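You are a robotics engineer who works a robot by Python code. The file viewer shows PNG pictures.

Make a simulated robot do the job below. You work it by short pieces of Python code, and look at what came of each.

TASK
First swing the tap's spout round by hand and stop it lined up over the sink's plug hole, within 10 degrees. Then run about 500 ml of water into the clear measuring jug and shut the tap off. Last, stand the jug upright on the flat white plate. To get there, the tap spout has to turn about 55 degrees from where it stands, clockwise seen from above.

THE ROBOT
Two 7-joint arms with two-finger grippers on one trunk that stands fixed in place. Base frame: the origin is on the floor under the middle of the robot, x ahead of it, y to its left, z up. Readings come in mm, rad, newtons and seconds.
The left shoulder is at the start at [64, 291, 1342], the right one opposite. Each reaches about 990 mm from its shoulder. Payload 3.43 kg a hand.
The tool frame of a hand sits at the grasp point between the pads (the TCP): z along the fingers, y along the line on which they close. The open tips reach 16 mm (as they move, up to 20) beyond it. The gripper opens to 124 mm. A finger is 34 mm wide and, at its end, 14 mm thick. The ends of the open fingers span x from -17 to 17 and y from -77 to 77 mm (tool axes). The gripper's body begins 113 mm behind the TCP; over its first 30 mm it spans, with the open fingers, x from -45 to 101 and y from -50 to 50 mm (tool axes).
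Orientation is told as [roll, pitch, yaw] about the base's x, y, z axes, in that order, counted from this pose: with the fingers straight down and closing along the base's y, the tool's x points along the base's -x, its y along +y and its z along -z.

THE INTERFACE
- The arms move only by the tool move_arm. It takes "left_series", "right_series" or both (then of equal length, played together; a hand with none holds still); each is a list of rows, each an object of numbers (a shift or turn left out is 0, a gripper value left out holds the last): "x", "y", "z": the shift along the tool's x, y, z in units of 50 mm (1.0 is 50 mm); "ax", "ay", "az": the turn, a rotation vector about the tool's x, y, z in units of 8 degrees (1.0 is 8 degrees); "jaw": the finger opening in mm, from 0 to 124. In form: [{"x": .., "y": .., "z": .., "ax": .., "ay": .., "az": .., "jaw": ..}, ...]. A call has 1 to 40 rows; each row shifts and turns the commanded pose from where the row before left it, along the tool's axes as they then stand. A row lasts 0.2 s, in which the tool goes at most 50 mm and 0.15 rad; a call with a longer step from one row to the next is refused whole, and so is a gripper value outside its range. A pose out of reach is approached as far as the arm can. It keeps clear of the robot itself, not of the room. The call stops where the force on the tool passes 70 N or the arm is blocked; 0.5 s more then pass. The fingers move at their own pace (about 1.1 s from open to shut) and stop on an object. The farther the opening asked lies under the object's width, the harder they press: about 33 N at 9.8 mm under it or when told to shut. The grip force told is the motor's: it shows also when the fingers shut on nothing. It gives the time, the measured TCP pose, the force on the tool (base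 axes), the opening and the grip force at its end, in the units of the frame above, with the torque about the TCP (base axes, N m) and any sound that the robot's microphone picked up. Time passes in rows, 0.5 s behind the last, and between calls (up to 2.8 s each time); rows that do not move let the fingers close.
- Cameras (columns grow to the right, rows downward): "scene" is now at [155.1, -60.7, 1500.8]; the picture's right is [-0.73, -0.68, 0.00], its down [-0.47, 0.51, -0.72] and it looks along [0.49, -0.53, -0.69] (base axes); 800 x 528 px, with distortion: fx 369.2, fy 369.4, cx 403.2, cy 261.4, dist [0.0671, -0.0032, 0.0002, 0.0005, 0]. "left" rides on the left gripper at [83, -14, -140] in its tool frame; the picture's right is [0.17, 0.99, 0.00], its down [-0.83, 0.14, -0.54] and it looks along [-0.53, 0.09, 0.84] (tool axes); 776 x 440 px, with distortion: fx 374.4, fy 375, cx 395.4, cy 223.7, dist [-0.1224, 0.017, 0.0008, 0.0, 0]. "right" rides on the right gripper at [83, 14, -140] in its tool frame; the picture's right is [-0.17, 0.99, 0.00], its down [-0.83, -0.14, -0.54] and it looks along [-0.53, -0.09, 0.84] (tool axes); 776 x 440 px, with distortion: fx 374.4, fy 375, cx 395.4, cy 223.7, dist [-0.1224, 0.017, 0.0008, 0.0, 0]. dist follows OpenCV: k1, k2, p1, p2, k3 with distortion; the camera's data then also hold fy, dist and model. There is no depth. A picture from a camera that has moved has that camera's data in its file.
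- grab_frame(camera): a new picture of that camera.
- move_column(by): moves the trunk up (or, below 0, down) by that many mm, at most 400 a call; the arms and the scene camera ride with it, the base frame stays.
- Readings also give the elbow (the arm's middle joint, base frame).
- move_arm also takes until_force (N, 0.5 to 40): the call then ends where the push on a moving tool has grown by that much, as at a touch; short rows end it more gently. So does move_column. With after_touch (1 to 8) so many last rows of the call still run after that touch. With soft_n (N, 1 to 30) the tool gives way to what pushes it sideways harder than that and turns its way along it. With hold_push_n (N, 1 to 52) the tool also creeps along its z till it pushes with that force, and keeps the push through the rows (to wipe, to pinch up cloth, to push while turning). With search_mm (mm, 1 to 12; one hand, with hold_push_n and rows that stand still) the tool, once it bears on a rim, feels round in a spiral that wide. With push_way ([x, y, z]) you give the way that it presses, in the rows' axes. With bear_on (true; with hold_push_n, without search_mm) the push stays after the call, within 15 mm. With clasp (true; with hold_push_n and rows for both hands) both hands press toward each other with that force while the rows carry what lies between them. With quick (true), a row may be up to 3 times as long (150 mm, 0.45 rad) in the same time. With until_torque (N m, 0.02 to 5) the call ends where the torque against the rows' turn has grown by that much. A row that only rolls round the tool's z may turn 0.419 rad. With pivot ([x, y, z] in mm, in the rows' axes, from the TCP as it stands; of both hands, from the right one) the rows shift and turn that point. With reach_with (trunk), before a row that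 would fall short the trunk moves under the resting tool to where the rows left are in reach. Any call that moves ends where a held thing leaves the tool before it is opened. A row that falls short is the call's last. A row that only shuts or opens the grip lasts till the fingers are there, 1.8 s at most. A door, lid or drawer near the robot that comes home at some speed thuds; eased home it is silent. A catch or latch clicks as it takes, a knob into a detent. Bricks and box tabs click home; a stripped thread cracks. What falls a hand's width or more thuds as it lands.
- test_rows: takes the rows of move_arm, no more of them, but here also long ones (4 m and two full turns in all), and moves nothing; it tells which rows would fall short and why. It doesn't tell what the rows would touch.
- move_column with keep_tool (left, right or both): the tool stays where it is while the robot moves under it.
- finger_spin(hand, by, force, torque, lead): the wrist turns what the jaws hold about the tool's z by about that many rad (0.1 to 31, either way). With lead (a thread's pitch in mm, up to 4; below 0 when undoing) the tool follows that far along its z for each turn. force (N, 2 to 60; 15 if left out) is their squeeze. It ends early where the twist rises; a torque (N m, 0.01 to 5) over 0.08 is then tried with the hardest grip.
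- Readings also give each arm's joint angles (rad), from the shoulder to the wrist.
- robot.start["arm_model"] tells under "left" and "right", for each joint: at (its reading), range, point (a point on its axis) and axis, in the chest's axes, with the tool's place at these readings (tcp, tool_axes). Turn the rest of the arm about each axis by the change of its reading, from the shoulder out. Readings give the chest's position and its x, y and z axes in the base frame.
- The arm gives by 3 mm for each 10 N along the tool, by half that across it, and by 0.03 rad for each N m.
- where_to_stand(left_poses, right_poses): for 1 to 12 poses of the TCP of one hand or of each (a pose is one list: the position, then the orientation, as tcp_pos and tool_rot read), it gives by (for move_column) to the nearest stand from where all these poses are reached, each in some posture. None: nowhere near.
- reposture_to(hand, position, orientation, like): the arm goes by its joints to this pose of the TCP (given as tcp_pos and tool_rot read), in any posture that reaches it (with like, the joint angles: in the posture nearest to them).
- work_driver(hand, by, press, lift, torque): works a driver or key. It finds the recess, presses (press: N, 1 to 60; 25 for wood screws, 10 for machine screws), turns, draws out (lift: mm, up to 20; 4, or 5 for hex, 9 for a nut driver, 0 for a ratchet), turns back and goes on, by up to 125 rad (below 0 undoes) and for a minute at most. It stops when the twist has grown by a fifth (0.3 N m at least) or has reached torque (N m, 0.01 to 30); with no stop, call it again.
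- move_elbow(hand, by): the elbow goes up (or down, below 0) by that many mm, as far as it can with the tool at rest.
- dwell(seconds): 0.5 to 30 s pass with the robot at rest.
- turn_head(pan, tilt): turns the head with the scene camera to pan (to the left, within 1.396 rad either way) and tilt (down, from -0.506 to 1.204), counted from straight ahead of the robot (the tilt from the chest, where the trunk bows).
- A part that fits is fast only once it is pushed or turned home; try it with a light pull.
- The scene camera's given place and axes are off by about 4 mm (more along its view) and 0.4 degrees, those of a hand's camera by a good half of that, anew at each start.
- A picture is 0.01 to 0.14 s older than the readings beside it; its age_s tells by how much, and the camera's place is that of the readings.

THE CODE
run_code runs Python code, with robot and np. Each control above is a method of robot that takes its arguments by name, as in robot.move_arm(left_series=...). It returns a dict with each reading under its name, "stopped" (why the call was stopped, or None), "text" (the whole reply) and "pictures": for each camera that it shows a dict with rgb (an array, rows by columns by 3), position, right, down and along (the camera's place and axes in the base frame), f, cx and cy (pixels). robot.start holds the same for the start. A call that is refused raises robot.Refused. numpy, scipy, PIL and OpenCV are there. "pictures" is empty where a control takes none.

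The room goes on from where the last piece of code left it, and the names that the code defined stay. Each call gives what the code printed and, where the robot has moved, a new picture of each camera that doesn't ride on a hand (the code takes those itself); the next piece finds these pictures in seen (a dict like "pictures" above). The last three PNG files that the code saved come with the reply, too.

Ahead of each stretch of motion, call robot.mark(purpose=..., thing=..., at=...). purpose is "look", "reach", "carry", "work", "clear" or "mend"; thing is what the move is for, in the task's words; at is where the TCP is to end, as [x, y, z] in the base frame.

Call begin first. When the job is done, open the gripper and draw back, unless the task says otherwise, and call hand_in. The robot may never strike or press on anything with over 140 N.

Request:
begin()

```text
The code runs in /workdir/runs/start0.
clock: 0.0
left_tcp_pos: [354.6, -10.5, 1323.7]
left_tool_rot: [0.002, 0.0, -0.001]
left_ft_force: [0.3, -0.1, 0.0]
left_ft_torque: [-0.01, 0.0, -0.02]
left_width: 123.6
left_finger_force: 0.0
left_joint angles: [2.958, 0.066, -1.698, 1.857, -1.15, 0.911, -2.78]
left_elbow: [283.1, 286.5, 1662.3]
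right_tcp_pos: [326.9, -475.8, 1291.9]
right_tool_rot: [0.001, 0.002, -0.001]
right_ft_force: [0.4, -0.2, 0.4]
right_ft_torque: [-0.01, 0.01, -0.02]
right_width: 123.9
right_finger_force: 0.0
right_joint angles: [0.586, 2.306, 0.215, 2.222, -1.368, 0.812, 2.323]
right_elbow: [52.2, -568.9, 1608.1]
trunk travel left (down, up): [-494.0, 96.0]
chest position: [46.0, -0.8, 1350.6]
chest axes: [[0.9182, 0.0002, -0.3961], [-0.0002, 1.0, 0.0], [0.3961, 0.0001, 0.9182]]
head pan, tilt: [-0.82, 0.764]
at 0 s; pictures: scene
```

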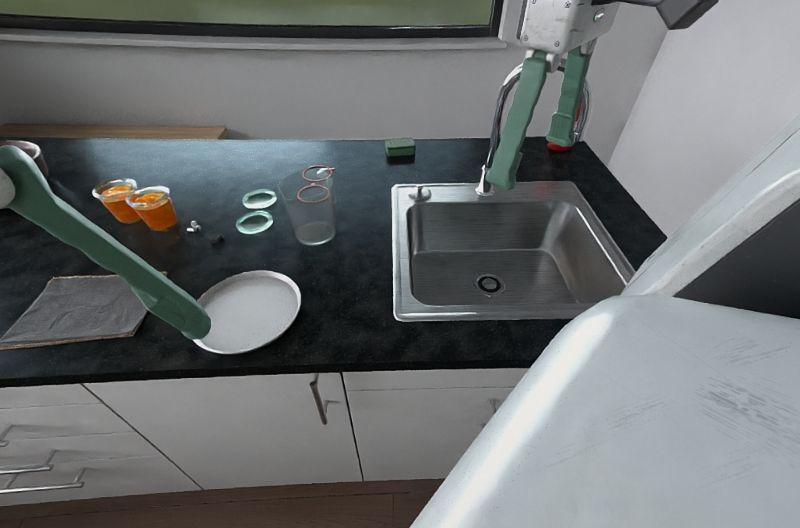

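```python
from PIL import Image
import cv2, json
print(robot.start.keys())
print(robot.start['arm_model'])
P={}
for c in ['scene','left','right']:
    r=robot.grab_frame(camera=c)
    p=r['pictures'][c]; P[c]=p
    print({k:v for k,v in p.items() if k!='rgb'})
    Image.fromarray(p['rgb']).resize((p['rgb'].shape[1]*2,p['rgb'].shape[0]*2),Image.LANCZOS).save(c+'0.png')
```

```text
dict_keys(['stopped', 'text', 'clock', 'left_tcp_pos', 'left_tool_rot', 'left_ft_force', 'left_ft_torque', 'left_width', 'left_finger_force', 'left_joint angles', 'left_elbow', 'right_tcp_pos', 'right_tool_rot', 'right_ft_force', 'right_ft_torque', 'right_width', 'right_finger_force', 'right_joint angles', 'right_elbow', 'trunk travel left (down, up)', 'chest position', 'chest axes', 'head pan, tilt', 'pictures', 'arm_model'])
{'left': {'at': [2.95833, 0.06632, -1.69786, 1.85755, -1.15052, 0.91141, -2.78013], 'range': [[-1.15192, 2.96706], [-0.40143, 2.56563], [-2.56563, 2.56563], [0.03491, 2.51327], [-1.46608, 1.46608], [-2.00713, 2.00713], [-3.00197, 3.00197]], 'point': [[20.0, 216.0, 0.0], [20.0, 291.0, 0.0], [41.0, 298.6, 113.3], [94.4, 284.7, 378.9], [123.1, 11.6, 344.1], [197.1, -10.9, 322.4], [218.8, -10.9, 271.9]], 'axis': [[0.0, -1.0, 0.0], [-0.9833, 0.0, 0.1822], [-0.1818, -0.0662, -0.9811], [0.9738, 0.1265, -0.189], [-0.213, 0.2165, -0.9528], [0.3246, 0.9354, 0.14], [-0.3962, 0.0001, 0.9182]], 'slides': [False, False, False, False, False, False, False], 'tcp': [294.1, -10.9, 97.5], 'tool_axes': [[-0.9182, -0.0002, -0.3962], [-0.0002, 1.0, -0.0002], [0.3962, -0.0001, -0.9182]]}, 'right': {'at': [0.58643, 2.30645, 0.21502, 2.22233, -1.36869, 0.81088, 2.32321], 'range': [[-1.15192, 2.96706], [-0.40143, 2.56563], [-2.56563, 2.56563], [0.03491, 2.51327], [-1.46608, 1.46608], [-2.00713, 2.00713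], [-3.00197, 3.00197]], 'point': [[20.0, -216.1, 0.0], [20.0, -291.0, 0.0], [-22.9, -376.6, 64.5], [-99.6, -571.7, 236.7], [125.7, -432.9, 317.9], [184.2, -475.4, 282.9], [206.0, -475.4, 232.4]], 'axis': [[0.0, -1.0, 0.0], [-0.8329, 0.0, -0.5535], [-0.3714, -0.7414, 0.5589], [-0.5785, 0.6556, 0.4852], [0.145, -0.5028, 0.8522], [0.6701, 0.6836, 0.2893], [0.3963, 0.0, -0.9181]], 'slides': [False, False, False, False, False, False, False], 'tcp': [281.3, -475.4, 57.9], 'tool_axes': [[-0.9181, -0.0002, -0.3963], [-0.0002, 1.0, -0.0001], [0.3963, 0.0, -0.9181]]}}
{'position': array([ 155.1,  -60.7, 1500.8]), 'right': array([-0.7308, -0.6826,  0.    ]), 'down': array([-0.4722,  0.5055, -0.7222]), 'along': array([ 0.493 , -0.5277, -0.6917]), 'f': 369.2, 'cx': 403.2, 'cy': 261.4, 'fy': 369.4, 'dist': array([ 0.0671, -0.0032,  0.0002,  0.0005,  0.    ]), 'model': 'radial', 'age_s': 0.123}
{'position': array([ 273.2,  -22.7, 1461.8]), 'right': array([-0.1663,  0.9861,  0.0015]), 'down': array([0.8306, 0.1392, 0.539 ]), 'along': array([ 0.5314,  0.0909, -0.8423]), 'f': 374.4, 'cx': 395.4, 'cy': 223.7, 'fy': 375.0, 'dist': array([-0.1224,  0.017 ,  0.0008,  0.    ,  0.    ]), 'model': 'radial', 'age_s': 0.117}
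{'position': array([ 244.4, -460.6, 1431.9]), 'right': array([0.1646, 0.9863, 0.0015]), 'down': array([ 0.83  , -0.1393,  0.5401]), 'along': array([ 0.533 , -0.0877, -0.8416]), 'f': 374.4, 'cx': 395.4, 'cy': 223.7, 'fy': 375.0, 'dist': array([-0.1224,  0.017 ,  0.0008,  0.    ,  0.    ]), 'model': 'radial', 'age_s': 0.12}
at 0 s; pictures: scene0.png, left0.png, right0.png
```

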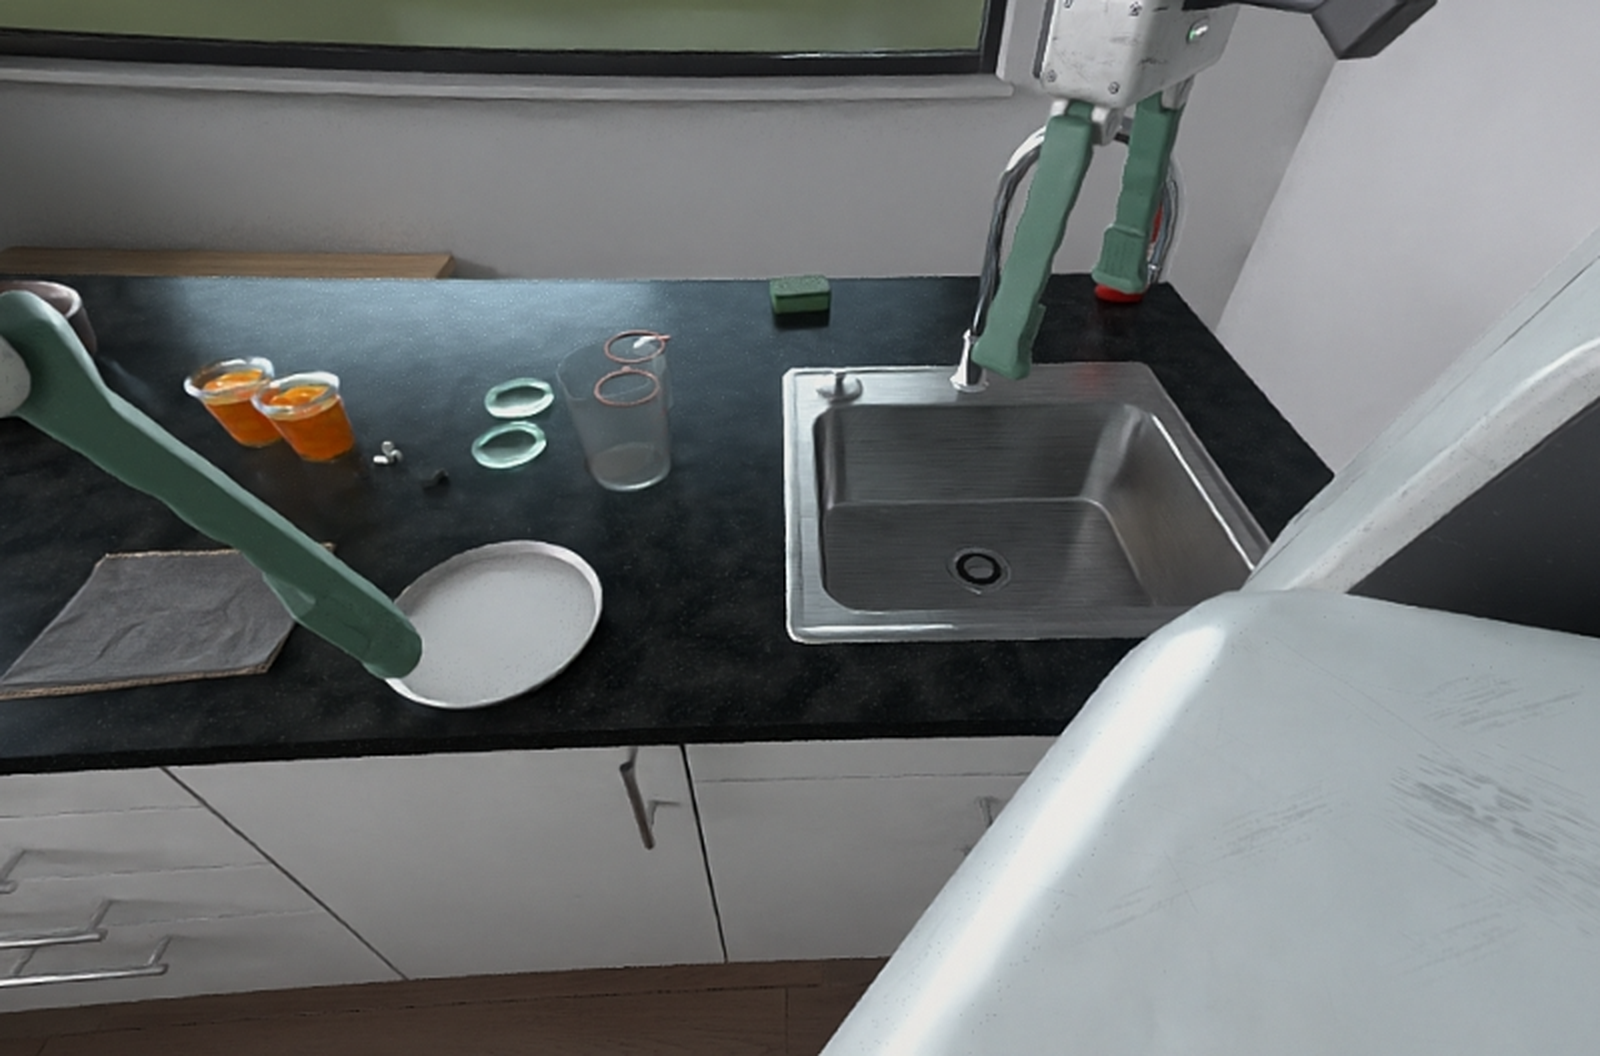

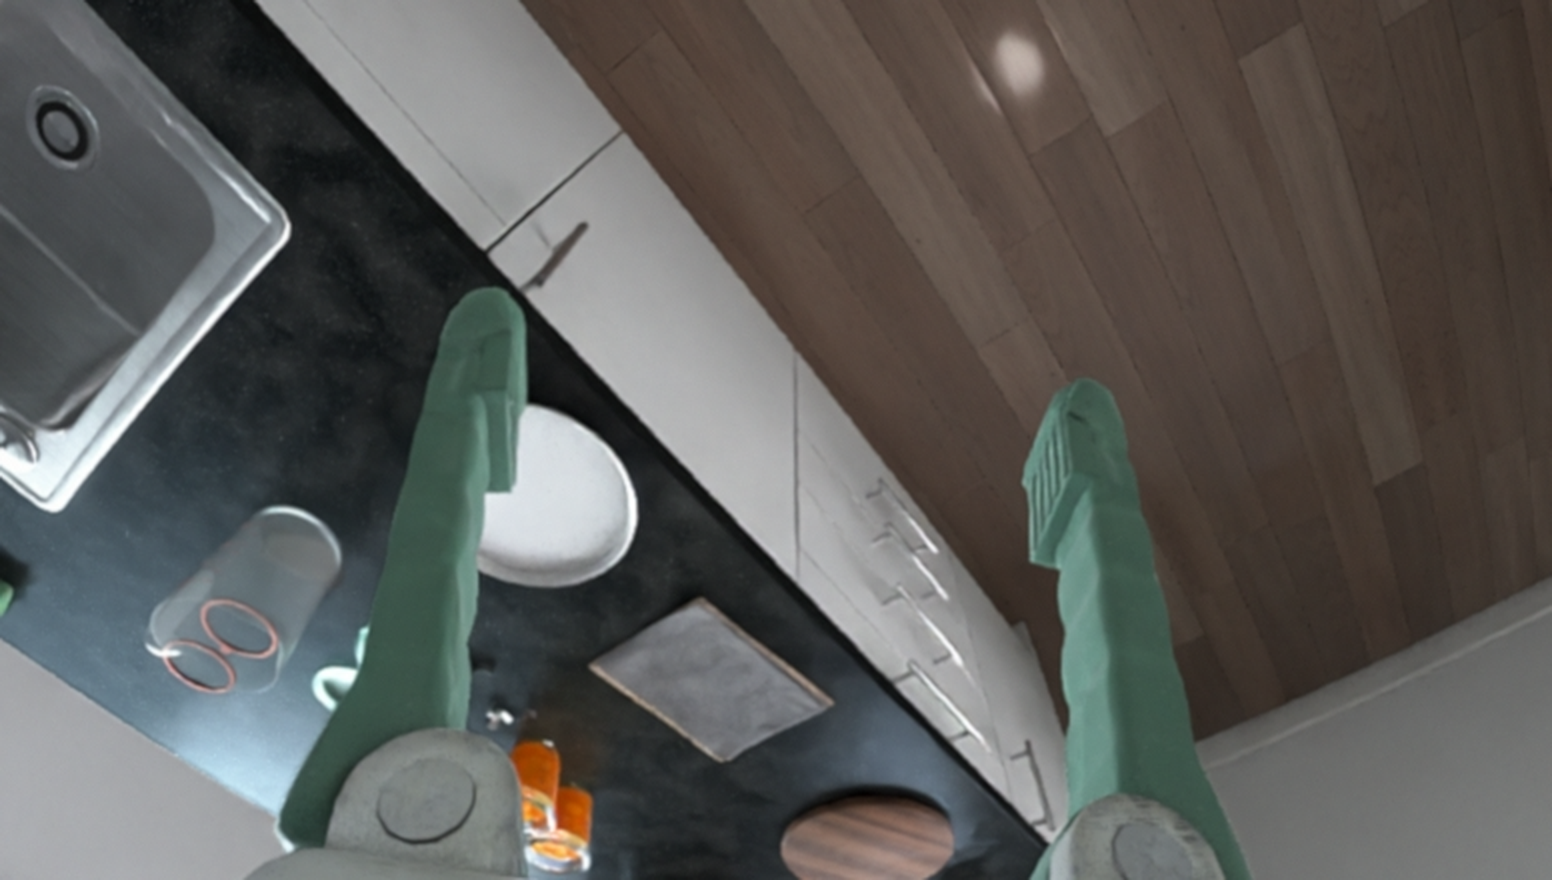

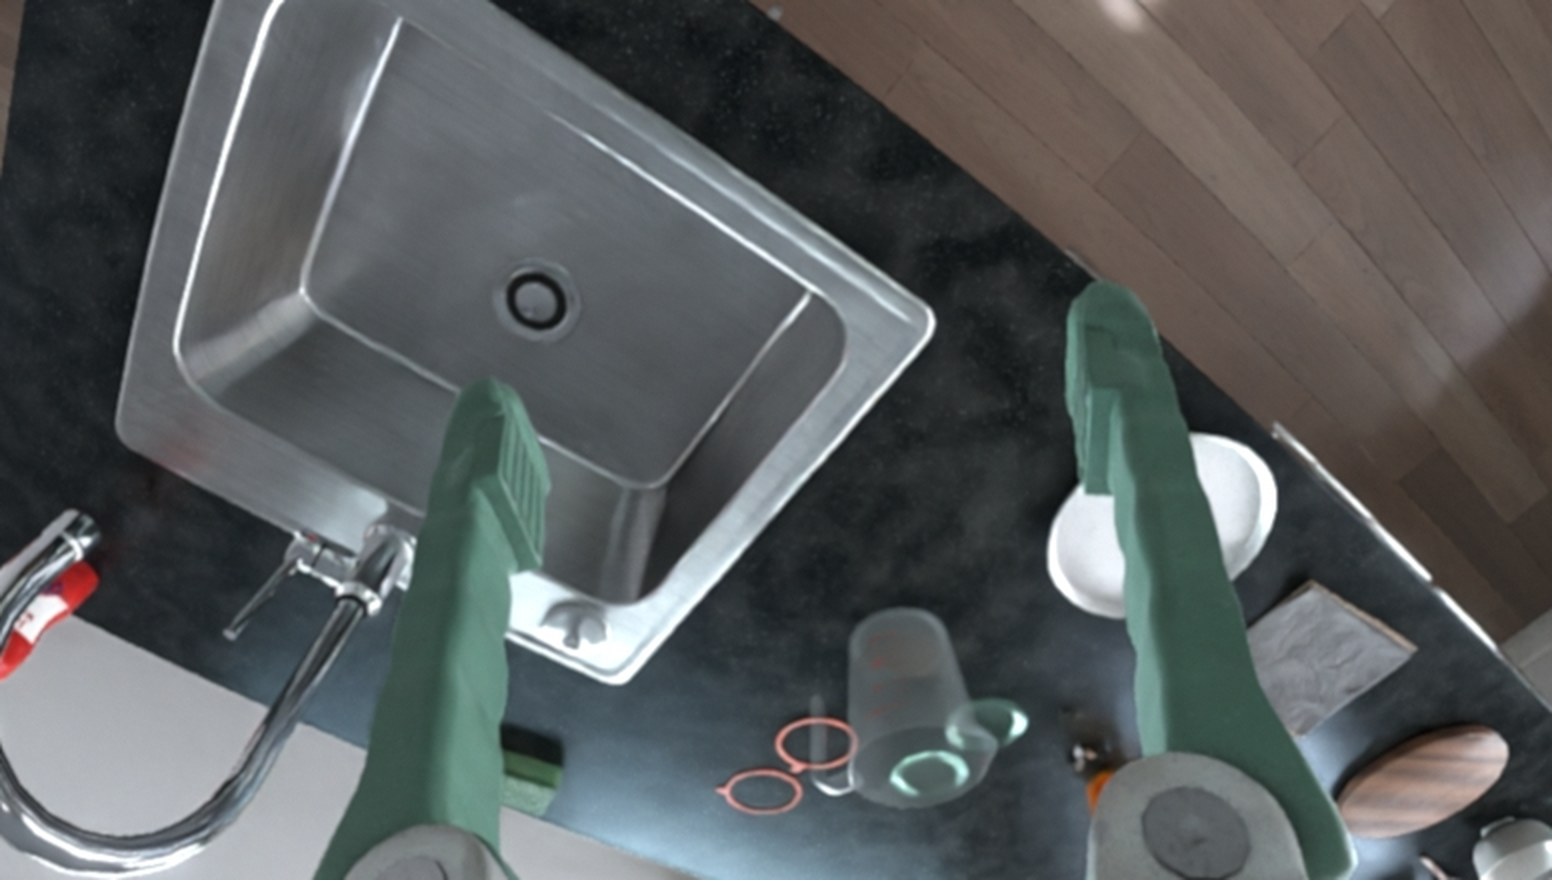

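```python
from scipy.spatial.transform import Rotation as Rot
np.set_printoptions(precision=3,suppress=True,linewidth=150)
def Kof(p): return np.array([[p['f'],0,p['cx']],[0,p['fy'],p['cy']],[0,0,1]])
def Rof(p): return np.array([p['right'],p['down'],p['along']])
def ray(p,u,v):
    n=cv2.undistortPointsIter(np.array([[[u,v]]],float),Kof(p),np.array(p['dist']),None,None,(cv2.TERM_CRITERIA_COUNT|cv2.TERM_CRITERIA_EPS,100,1e-9))[0,0]
    d=Rof(p).T@np.array([n[0],n[1],1]); return np.array(p['position'],float),d/np.linalg.norm(d)
def onz(p,u,v,z):
    o,d=ray(p,u,v); return o+d*(z-o[2])/d[2]
def proj(p,X):
    X=np.atleast_2d(np.array(X,float))
    c=(X-p['position'])@Rof(p).T
    uv,_=cv2.projectPoints(c,np.zeros(3),np.zeros(3),Kof(p),np.array(p['dist']))
    return uv[:,0,:]
def tri(*obs):
    A=np.zeros((3,3));b=np.zeros(3);rs=[]
    for p,u,v in obs:
        o,d=ray(p,u,v);M=np.eye(3)-np.outer(d,d);A+=M;b+=M@o;rs.append((o,M))
    X=np.linalg.solve(A,b)
    return X,[round(float(np.linalg.norm(M@(X-o))),1) for o,M in rs]
def crop(p,x0,y0,x1,y1,name,s=None,gamma=1.0,pts=None,step=10,lines=None):
    im=p['rgb'][y0:y1,x0:x1]
    if s is None: s=max(1,int(min(1400/(x1-x0),1100/(y1-y0))))
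    im=(255*(im/255.)**gamma).astype(np.uint8)
    im=cv2.resize(im,None,fx=s,fy=s,interpolation=cv2.INTER_CUBIC)
    im=np.ascontiguousarray(im)
    for x in range((x0//step+1)*step,x1,step):
        X=int((x-x0+.5)*s); cv2.line(im,(X,0),(X,8),(255,255,0),1)
        if x%(2*step)==0: cv2.putText(im,str(x),(X-12,22),0,.45,(255,255,0),1)
    for y in range((y0//step+1)*step,y1,step):
        Y=int((y-y0+.5)*s); cv2.line(im,(0,Y),(8,Y),(255,255,0),1)
        if y%(2*step)==0: cv2.putText(im,str(y),(10,Y+4),0,.45,(255,255,0),1)
    if pts is not None:
        for u,v in pts:
            if abs(u)<5000 and abs(v)<5000: cv2.circle(im,(int((u-x0+.5)*s),int((v-y0+.5)*s)),2,(255,0,255),-1)
    Image.fromarray(im).save(name); print(name,'scale',s,'origin',x0,y0)
crop(P['scene'],260,145,360,260,'a.png',gamma=.7)
crop(P['right'],380,290,530,420,'b.png',gamma=.7)
crop(P['right'],0,230,230,440,'c.png',gamma=.8)
print('drain',tri((P['scene'],489,284),(P['left'],30.5,63.5),(P['right'],268,150)))
print('sink corner',tri((P['scene'],395,320),(P['left'],144.5,114),(P['right'],467,160)))
print('sink corner2',tri((P['scene'],392.5,184.5),(P['left'],27,255),(P['right'],311,341)))
```

```text
a.png scale 9 origin 260 145
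b.png scale 8 origin 380 290
c.png scale 5 origin 0 230
drain (array([ 474.993, -764.125,  714.332]), [4.4, 2.3, 2.9])
sink corner (array([ 486.167, -388.571,  896.471]), [5.2, 5.0, 0.6])
sink corner2 (array([ 843.046, -744.947,  897.088]), [4.2, 1.8, 5.0])
at 0 s; pictures: a.png, b.png, c.png
```

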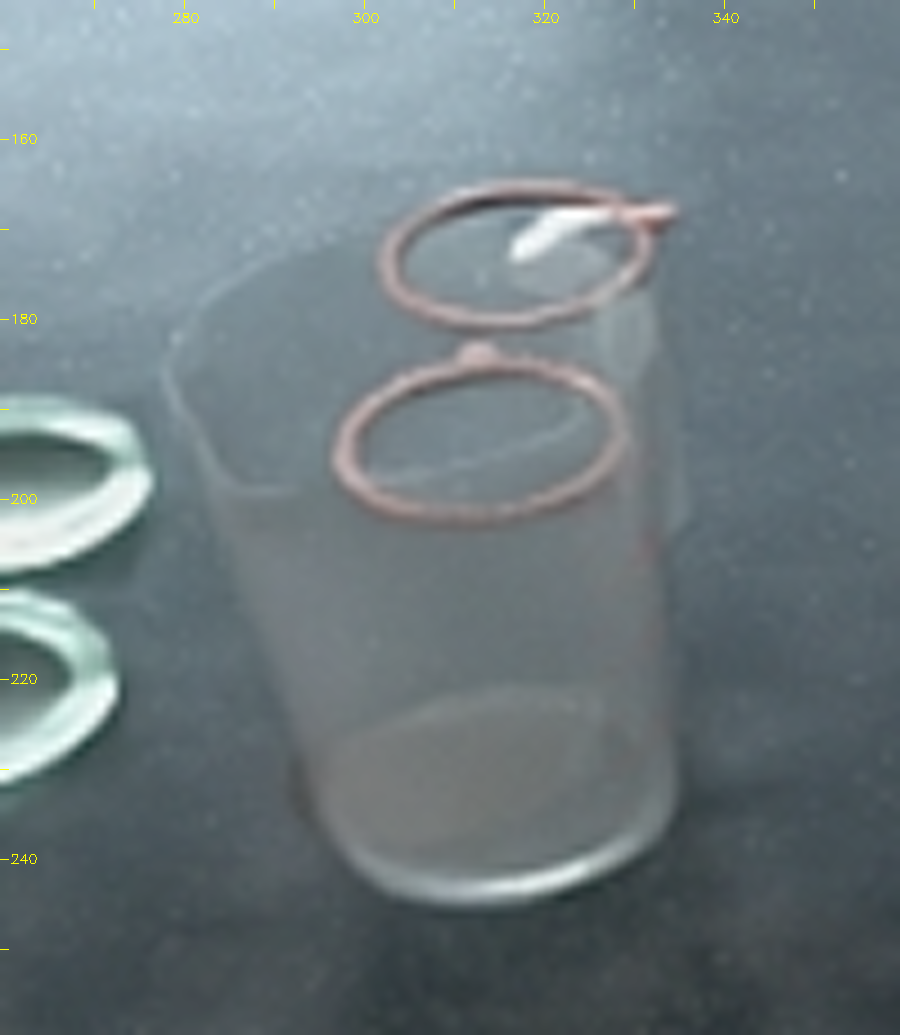

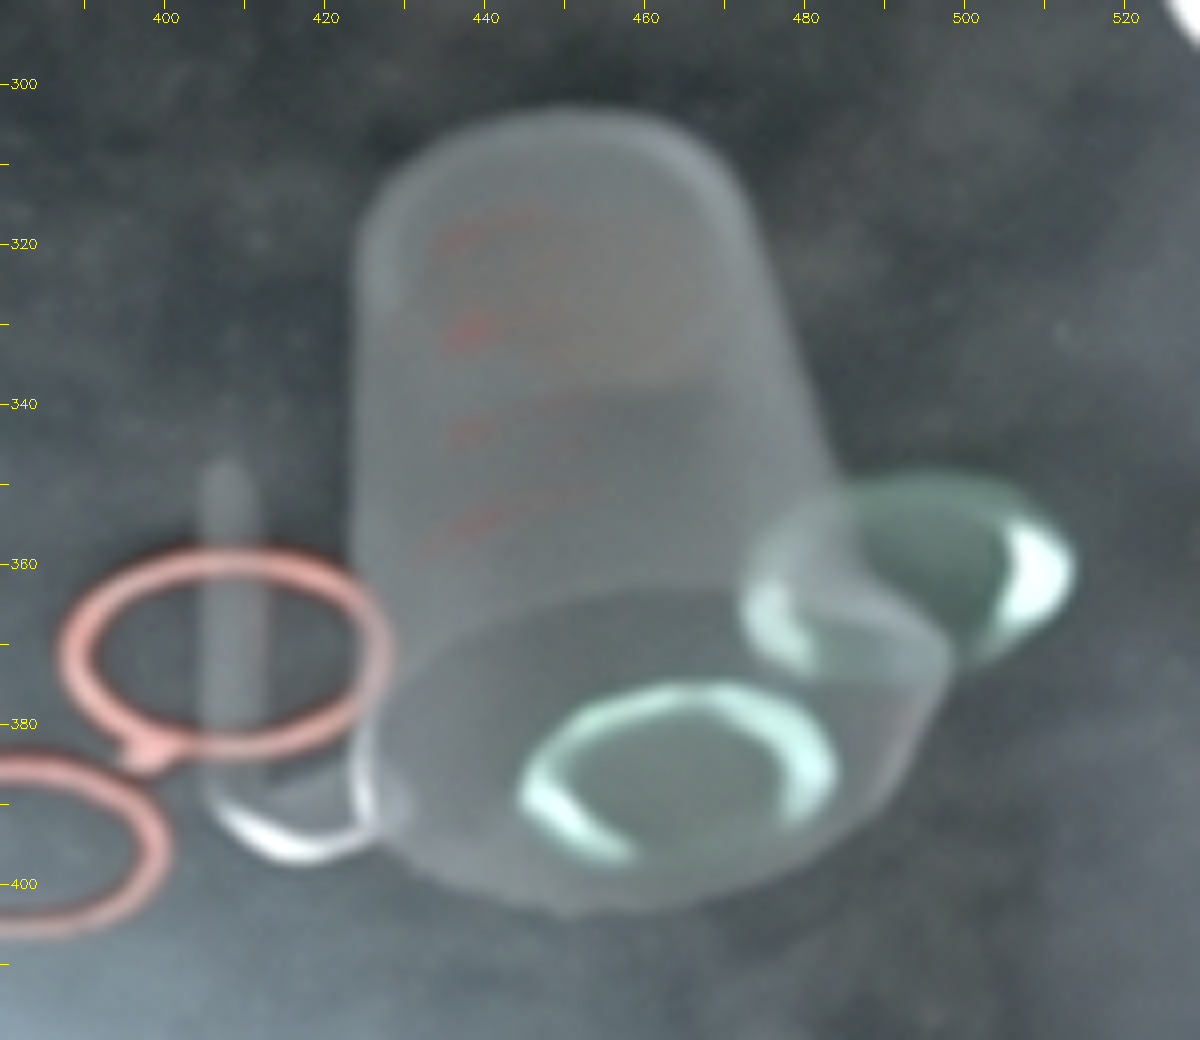

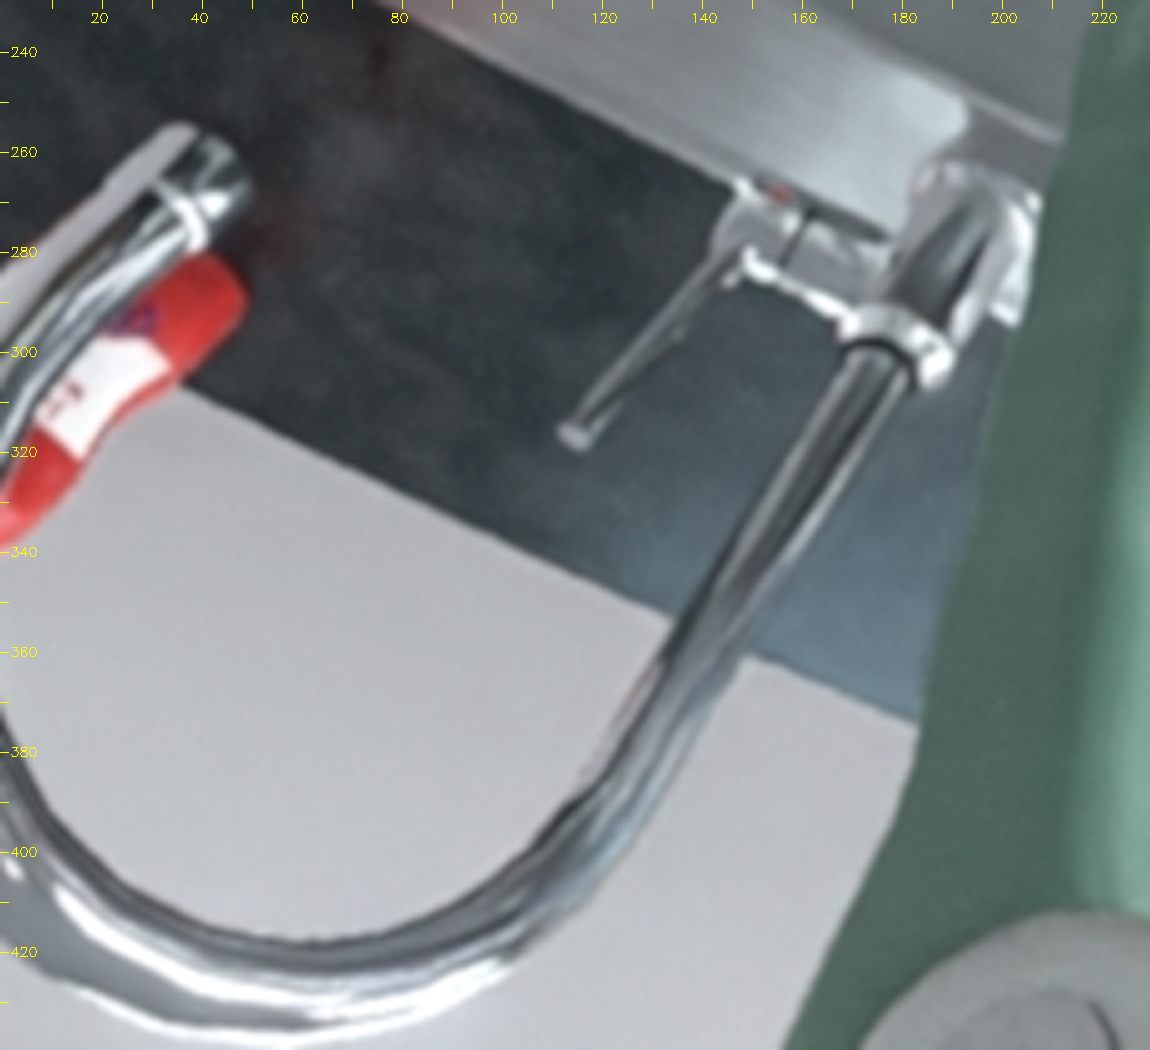

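```python
crop(P['scene'],460,40,610,215,'a.png',gamma=.8)
crop(P['left'],60,240,190,360,'b.png',gamma=.7)
crop(P['right'],100,245,220,335,'c.png',gamma=1)
```

```text
a.png scale 6 origin 460 40
b.png scale 9 origin 60 240
c.png scale 11 origin 100 245
at 0 s; pictures: a.png, b.png, c.png
```

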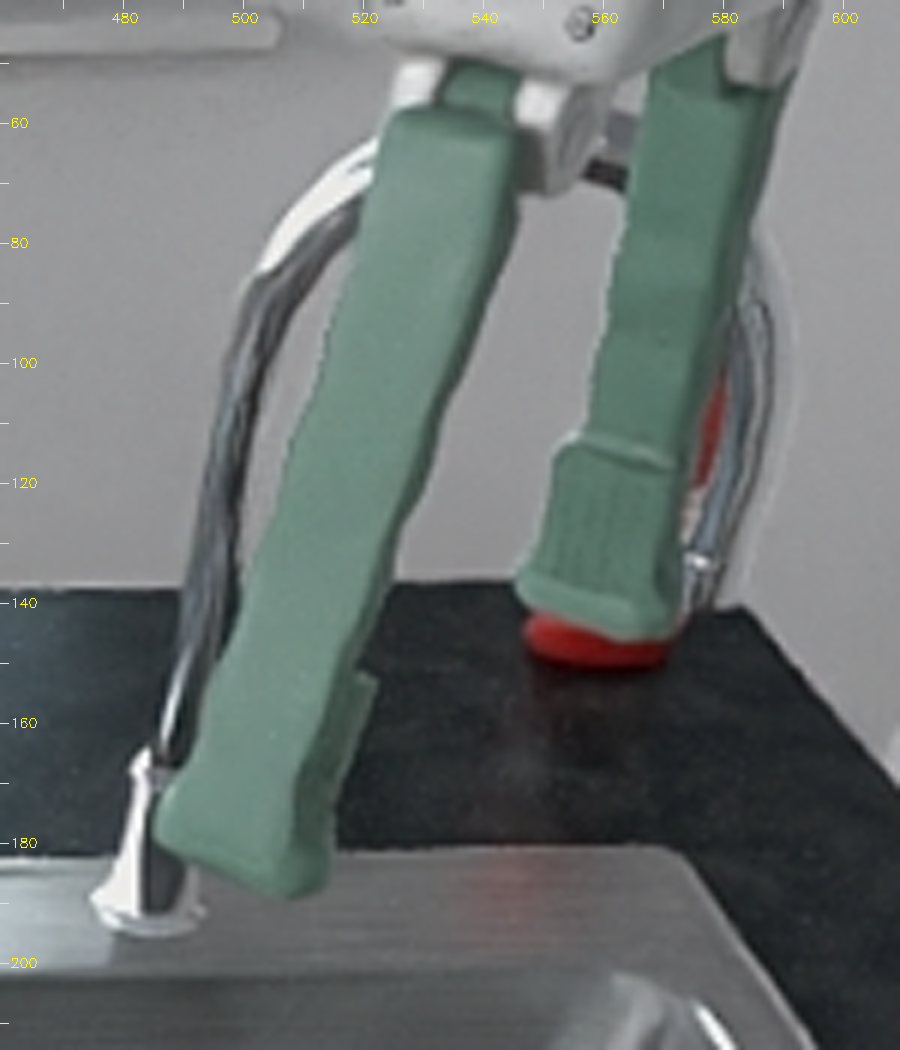

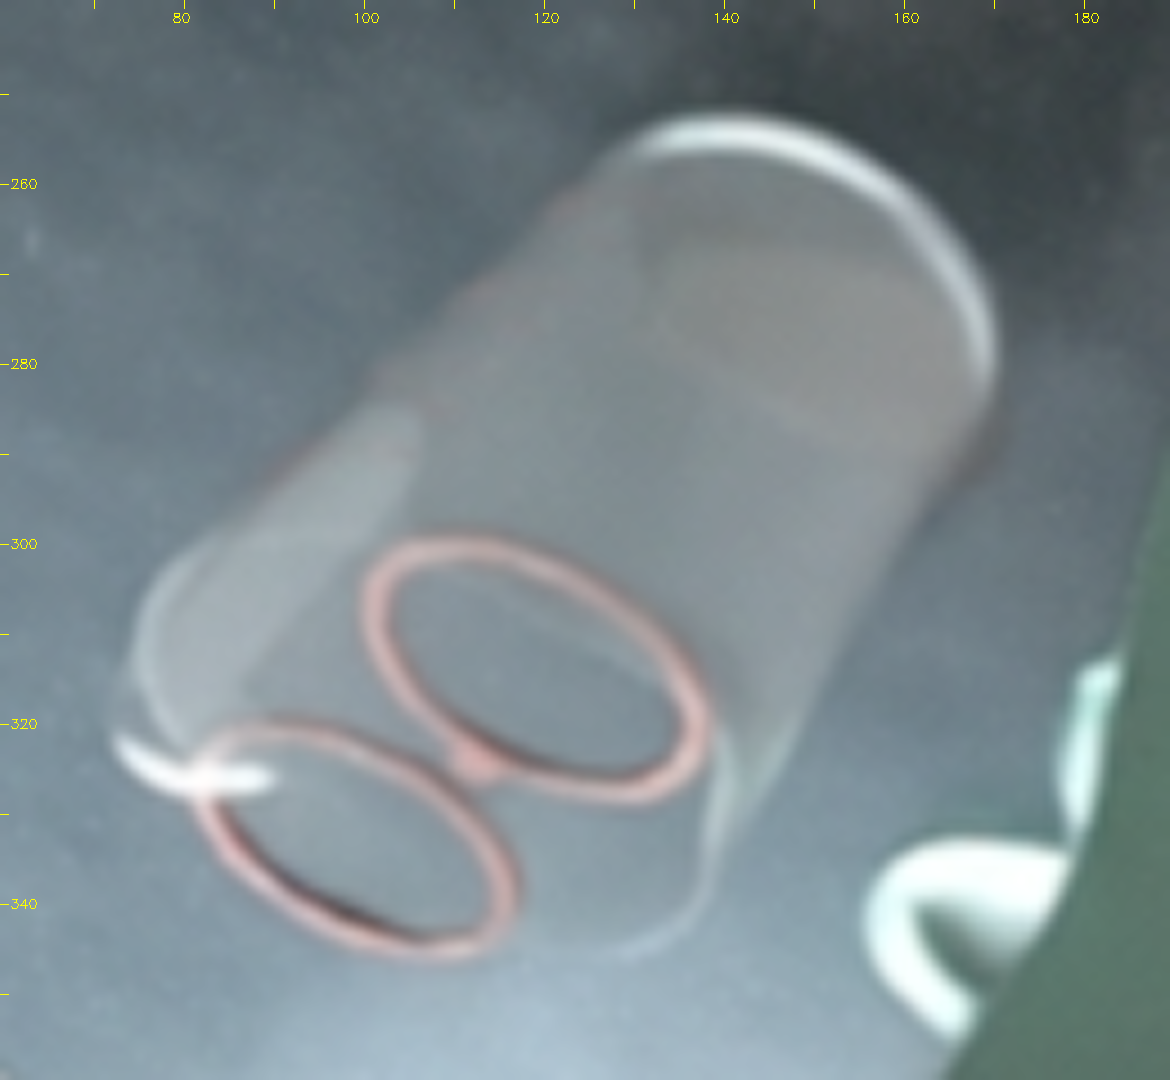

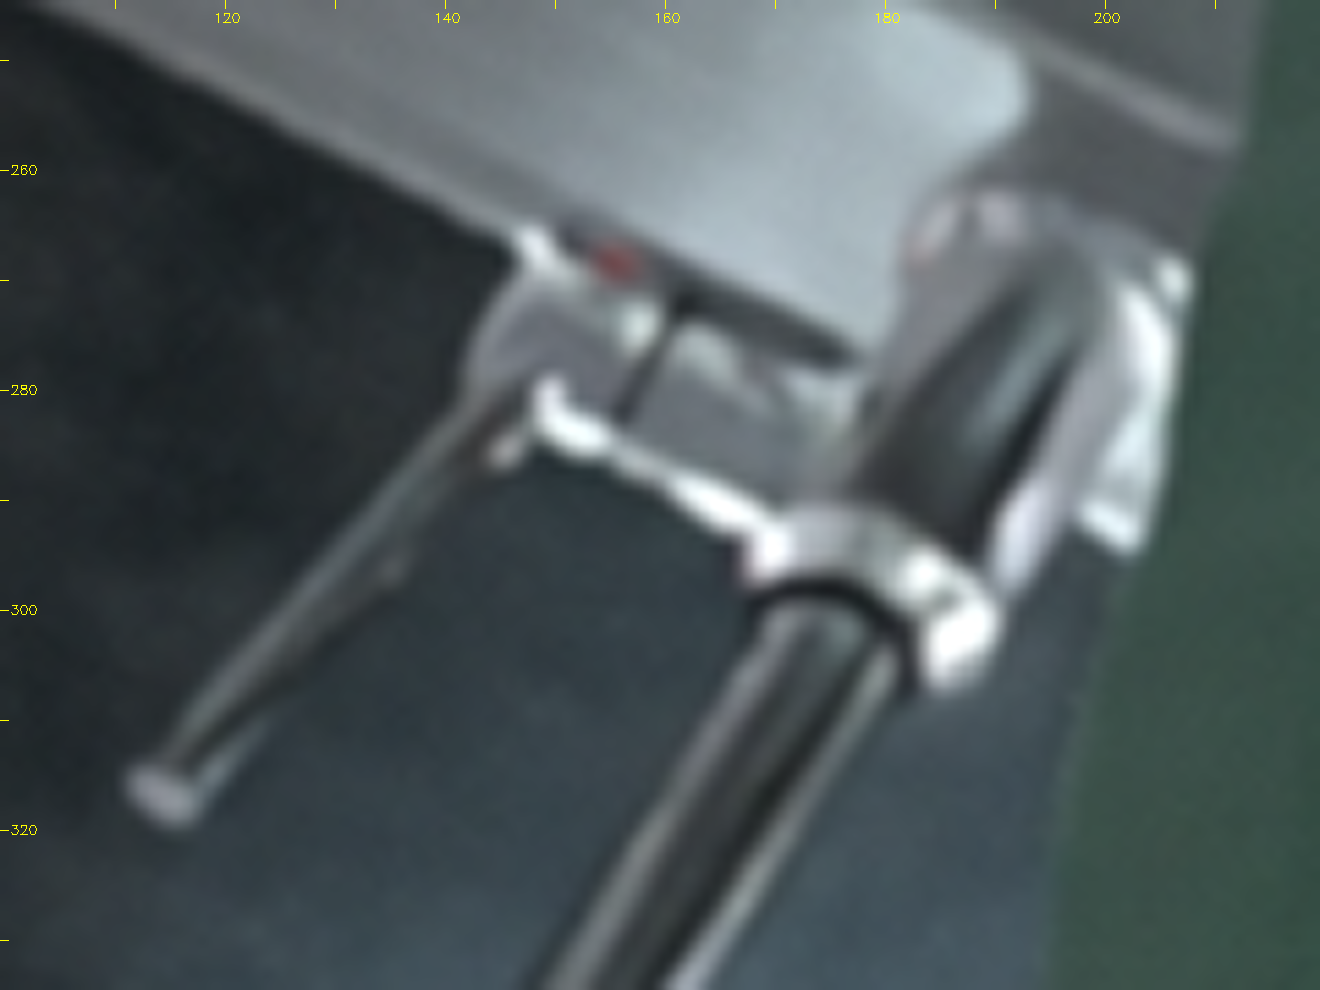

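```python
S,L,R=P['scene'],P['left'],P['right']
C=Rot.from_euler('z',-45,degrees=True).as_matrix()  # counter axes in base
def toC(X): return np.array(X,float)@C
def toB(X): return C@np.array(X,float)
def t(name,*obs):
    X,e=tri(*obs); print(name,'C',toC(X).round(1),'B',X.round(1),e); return X
t('drain',(S,489,284),(L,30.5,63.5),(R,268,150))
t('ring1',(S,313,193.5),(L,119,314),(R,407.7,371))
t('ring2',(S,317.5,173),(L,99.5,332.7),(R,381,395.5))
t('tap collar',(S,487.5,165),(R,177,301))
t('tap base',(S,484,191.5),(R,196,276))
t('tip',(S,577,140),(R,41,262))
t('plug',(S,419.5,193),(L,8,222),(R,287,312))
t('jug bottom',(S,315,233),(L,148,271),(R,448.5,321))
t('jug top',(S,303,185),(L,108,322),(R,458,383.5))
t('handle end',(S,333,203),(L,103,285),(R,408,347))
t('jug lip',(S,285,199),(L,139,322),(R,498,372))
for n,p,pts in [('front edge S',S,[(10,379),(200,372),(340,365),(500,360)]),('front edge R',R,[(380,3),(450,57),(530,124),(745,325)]),('back edge',S,[(60,139),(300,139),(470,137.5),(584,140)]),('sink outer R',R,[(467,160),(311,341),(59,218),(107,0),(245,0)]),('sink inner R',R,[(423,170),(318,302),(90,185),(140,0),(370,236),(150,227),(108,95),(320,78)]),
   ('plate S',S,[(301,300),(262,270),(230,354),(200,300),(280,337)]),('plate R',R,[(524,278),(555,308),(638,250),(600,216),(622,283)])]:
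    print(n,[toC(onz(p,u,v,897 if 'plate' not in n else 912))[:2].round(0).tolist() for u,v in pts])
print(toC([64,291,1342]),toC([64,-291,1342]),toC(robot.start['left_tcp_pos']),toC(robot.start['right_tcp_pos']))
```

```text
drain C [ 876.2 -204.4  714.3] B [ 475.  -764.1  714.3] [4.4, 2.3, 2.9]
ring1 C [1084.7  301.1  897.4] B [ 979.9 -554.1  897.4] [5.3, 0.3, 5.0]
ring2 C [1201.6  305.6  896.8] B [1065.8 -633.5  896.8] [7.0, 1.9, 7.0]
tap collar C [1099.3 -204.1  967.6] B [ 633.  -921.7  967.6] [2.1, 2.1]
tap base C [1107.5 -204.9  880.8] B [ 638.3 -928.   880.8] [9.2, 9.2]
tip C [1005.9 -381.2 1081.7] B [ 441.7 -980.8 1081.7] [4.5, 4.5]
plug C [1093.5   -7.5  882.1] B [ 767.9 -778.6  882.1] [6.6, 4.2, 2.9]
jug bottom C [902.2 269.6 897.5] B [ 828.5 -447.3  897.5] [4.8, 1.1, 4.7]
jug top C [ 902.5  271.1 1040.9] B [ 829.9 -446.4 1040.9] [6.0, 2.6, 6.3]
handle end C [984.7 226.7 930.4] B [ 856.6 -536.   930.4] [3.4, 1.1, 3.5]
jug lip C [ 835.7  300.4 1047.4] B [ 803.4 -378.5 1047.4] [5.4, 0.7, 4.7]
front edge S [[519.0, 719.0], [512.0, 414.0], [514.0, 170.0], [515.0, -123.0]]
front edge R [[517.0, -163.0], [517.0, -48.0], [519.0, 108.0], [522.0, 905.0]]
back edge [[1411.0, 1169.0], [1423.0, 390.0], [1416.0, -216.0], [1372.0, -604.0]]
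sink outer R [[618.0, 69.0], [1130.0, 74.0], [1133.0, -474.0], [711.0, -478.0], [611.0, -310.0]]
sink inner R [[672.0, 25.0], [1016.0, 29.0], [1019.0, -430.0], [687.0, -435.0], [824.0, 26.0], [1040.0, -309.0], [841.0, -438.0], [643.0, -177.0]]
plate S [[659.0, 261.0], [750.0, 362.0], [537.0, 366.0], [667.0, 465.0], [569.0, 285.0]]
plate R [[728.0, 305.0], [747.0, 417.0], [558.0, 437.0], [556.0, 315.0], [625.0, 480.0]]
[-160.513  251.023 1342.   ] [ 251.023 -160.513 1342.   ] [ 258.165  243.315 1323.7  ] [ 567.595 -105.288 1291.9  ]
at 0 s; pictures: none, as the robot has not moved
```

```python
from scipy.optimize import least_squares
def projC(p,X): return proj(p,np.atleast_2d(X)@C.T)
def spout(q,n=120):
    U,V,phi,Rr,zc,zt=q
    d=np.array([-np.cos(np.radians(phi)),-np.sin(np.radians(phi)),0]);o=np.array([U,V,0]);Z=np.array([0,0,1.])
    a=[o+Z*z for z in np.linspace(960,zc,n)]
    a+=[o+d*Rr*(1-np.cos(t))+Z*(zc+Rr*np.sin(t)) for t in np.linspace(0,np.pi,2*n)]
    a+=[o+d*2*Rr+Z*z for z in np.linspace(zc,zt,n)]
    return np.array(a)
def dpoly(uv,pt):
    a=uv[:-1];b=uv[1:];ab=b-a;tt=np.clip(((pt-a)*ab).sum(1)/((ab**2).sum(1)+1e-12),0,1)
    return np.min(np.linalg.norm(a+ab*tt[:,None]-pt,axis=1))
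cR=[(174.5,304),(159,330),(141,360),(124,391),(100,413),(60,427.5),(20,419),(10,289),(30,272)]
cS=[(491.5,150),(494.5,130),(498.5,110),(505,88),(519,70),(562,63),(588,100),(584,122),(579,135)]
def res(q):
    s=spout(q);r=[]
    uv=projC(R,s);r+=[dpoly(uv,np.array(c)) for c in cR]; r+=list(uv[-1]-[41.5,262.5])
    r+=list(projC(R,[q[0],q[1],898])[0]-[196,277])
    uv=projC(S,s);r+=[.5*dpoly(uv,np.array(c)) for c in cS]
    return np.array(r)
f=least_squares(res,[1100,-204,55,100,1150,1078]);print(f.x,f.fun.round(1));qs=f.x
crop(R,0,230,230,440,'a.png',pts=projC(R,spout(qs,20)))
def circ(c,r,z,n=48): 
    t=np.linspace(0,2*np.pi,n);return np.c_[c[0]+r*np.cos(t),c[1]+r*np.sin(t),np.full(n,z)]
botR=[(424.5,319),(430,310),(440,304.5),(452,302.5),(464,305),(471,312)]
topR=[(428,378),(438,369),(450,364),(465,363),(431,397),(440,401),(452,403.5),(466,402),(478,397.5),(488,391)]
botL=[(130,255),(140,251.7),(152,254.5),(162,261),(168,270),(170.3,279)]
topL=[(80,301),(74.3,312),(78,321),(128,345.5),(136,342),(120,309),(130,314.5)]
botS=[(297,238),(303,243.5),(312,245.3),(323,243.5),(332,238),(335,232)]
topS=[(278,185),(283,177),(293,171.5),(305,197.5),(315,194.5),(323,190.5)]
def res(q):
    r=[]
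    for p,b,tp,w in [(R,botR,topR,1),(L,botL,topL,1),(S,botS,topS,1)]:
        off=q[5:7] if p is L else q[7:9] if p is S else np.zeros(2)
        uv=projC(p,circ(q[:2],q[2],899,200))+off;r+=[w*dpoly(uv,np.array(c)) for c in b]
        uv=projC(p,circ(q[:2],q[3],q[4],200))+off;r+=[w*dpoly(uv,np.array(c)) for c in tp]
    return np.r_[r,q[5:9]*.3]
f=least_squares(res,[902,270,47,57,1042,0,0,0,0]);print(f.x,f.fun.round(1));qj=f.x
crop(R,380,290,530,420,'b.png',gamma=.7,pts=projC(R,np.r_[circ(qj[:2],qj[2],899),circ(qj[:2],qj[3],qj[4])]))
def onU(p,u,v,U):
    o,d=ray(p,u,v);o=toC(o);d=toC(d);return o+d*(U-o[0])/d[0]
for n,uv in [('lever tip',(114.5,317)),('lever root',(145,283.5)),('hub end',(145,275)),('hub seam',(158.5,277)),('collar',(176,302))]:
    print(n,onU(R,*uv,qs[0]))
```

```text
[1099.002 -201.755   58.072  100.097 1152.238 1093.503] [ 1.1  0.3  0.2  1.7  1.   0.2  1.1  0.3  0.5 -0.7 -0.8 -1.6 -1.8  1.3  1.   1.2  1.9  2.2  2.2  0.8  1.8  1.6]
a.png scale 5 origin 0 230
[ 903.641  272.343   48.534   60.068 1048.09    -0.556   -2.75     2.739    2.743] [ 1.   0.8  0.5  0.6  0.8  0.1  1.3  0.6  0.   0.5  0.3  0.1  0.8  0.4  0.1  0.2  0.7  0.4  0.3  0.4  1.2  0.3  0.3  0.3  0.2  0.2  0.   0.2  2.
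  0.   0.1  0.2  0.3  0.3  0.2  0.6  0.6  0.2  0.9  0.1  0.6 -0.2 -0.8  0.8  0.8]
b.png scale 8 origin 380 290
lever tip [1099.002 -271.782 1050.781]
lever root [1099.002 -265.545  966.095]
hub end [1099.002 -274.7    949.511]
hub seam [1099.002 -253.607  940.045]
collar [1099.002 -203.274  972.769]
at 0 s; pictures: a.png, b.png
```

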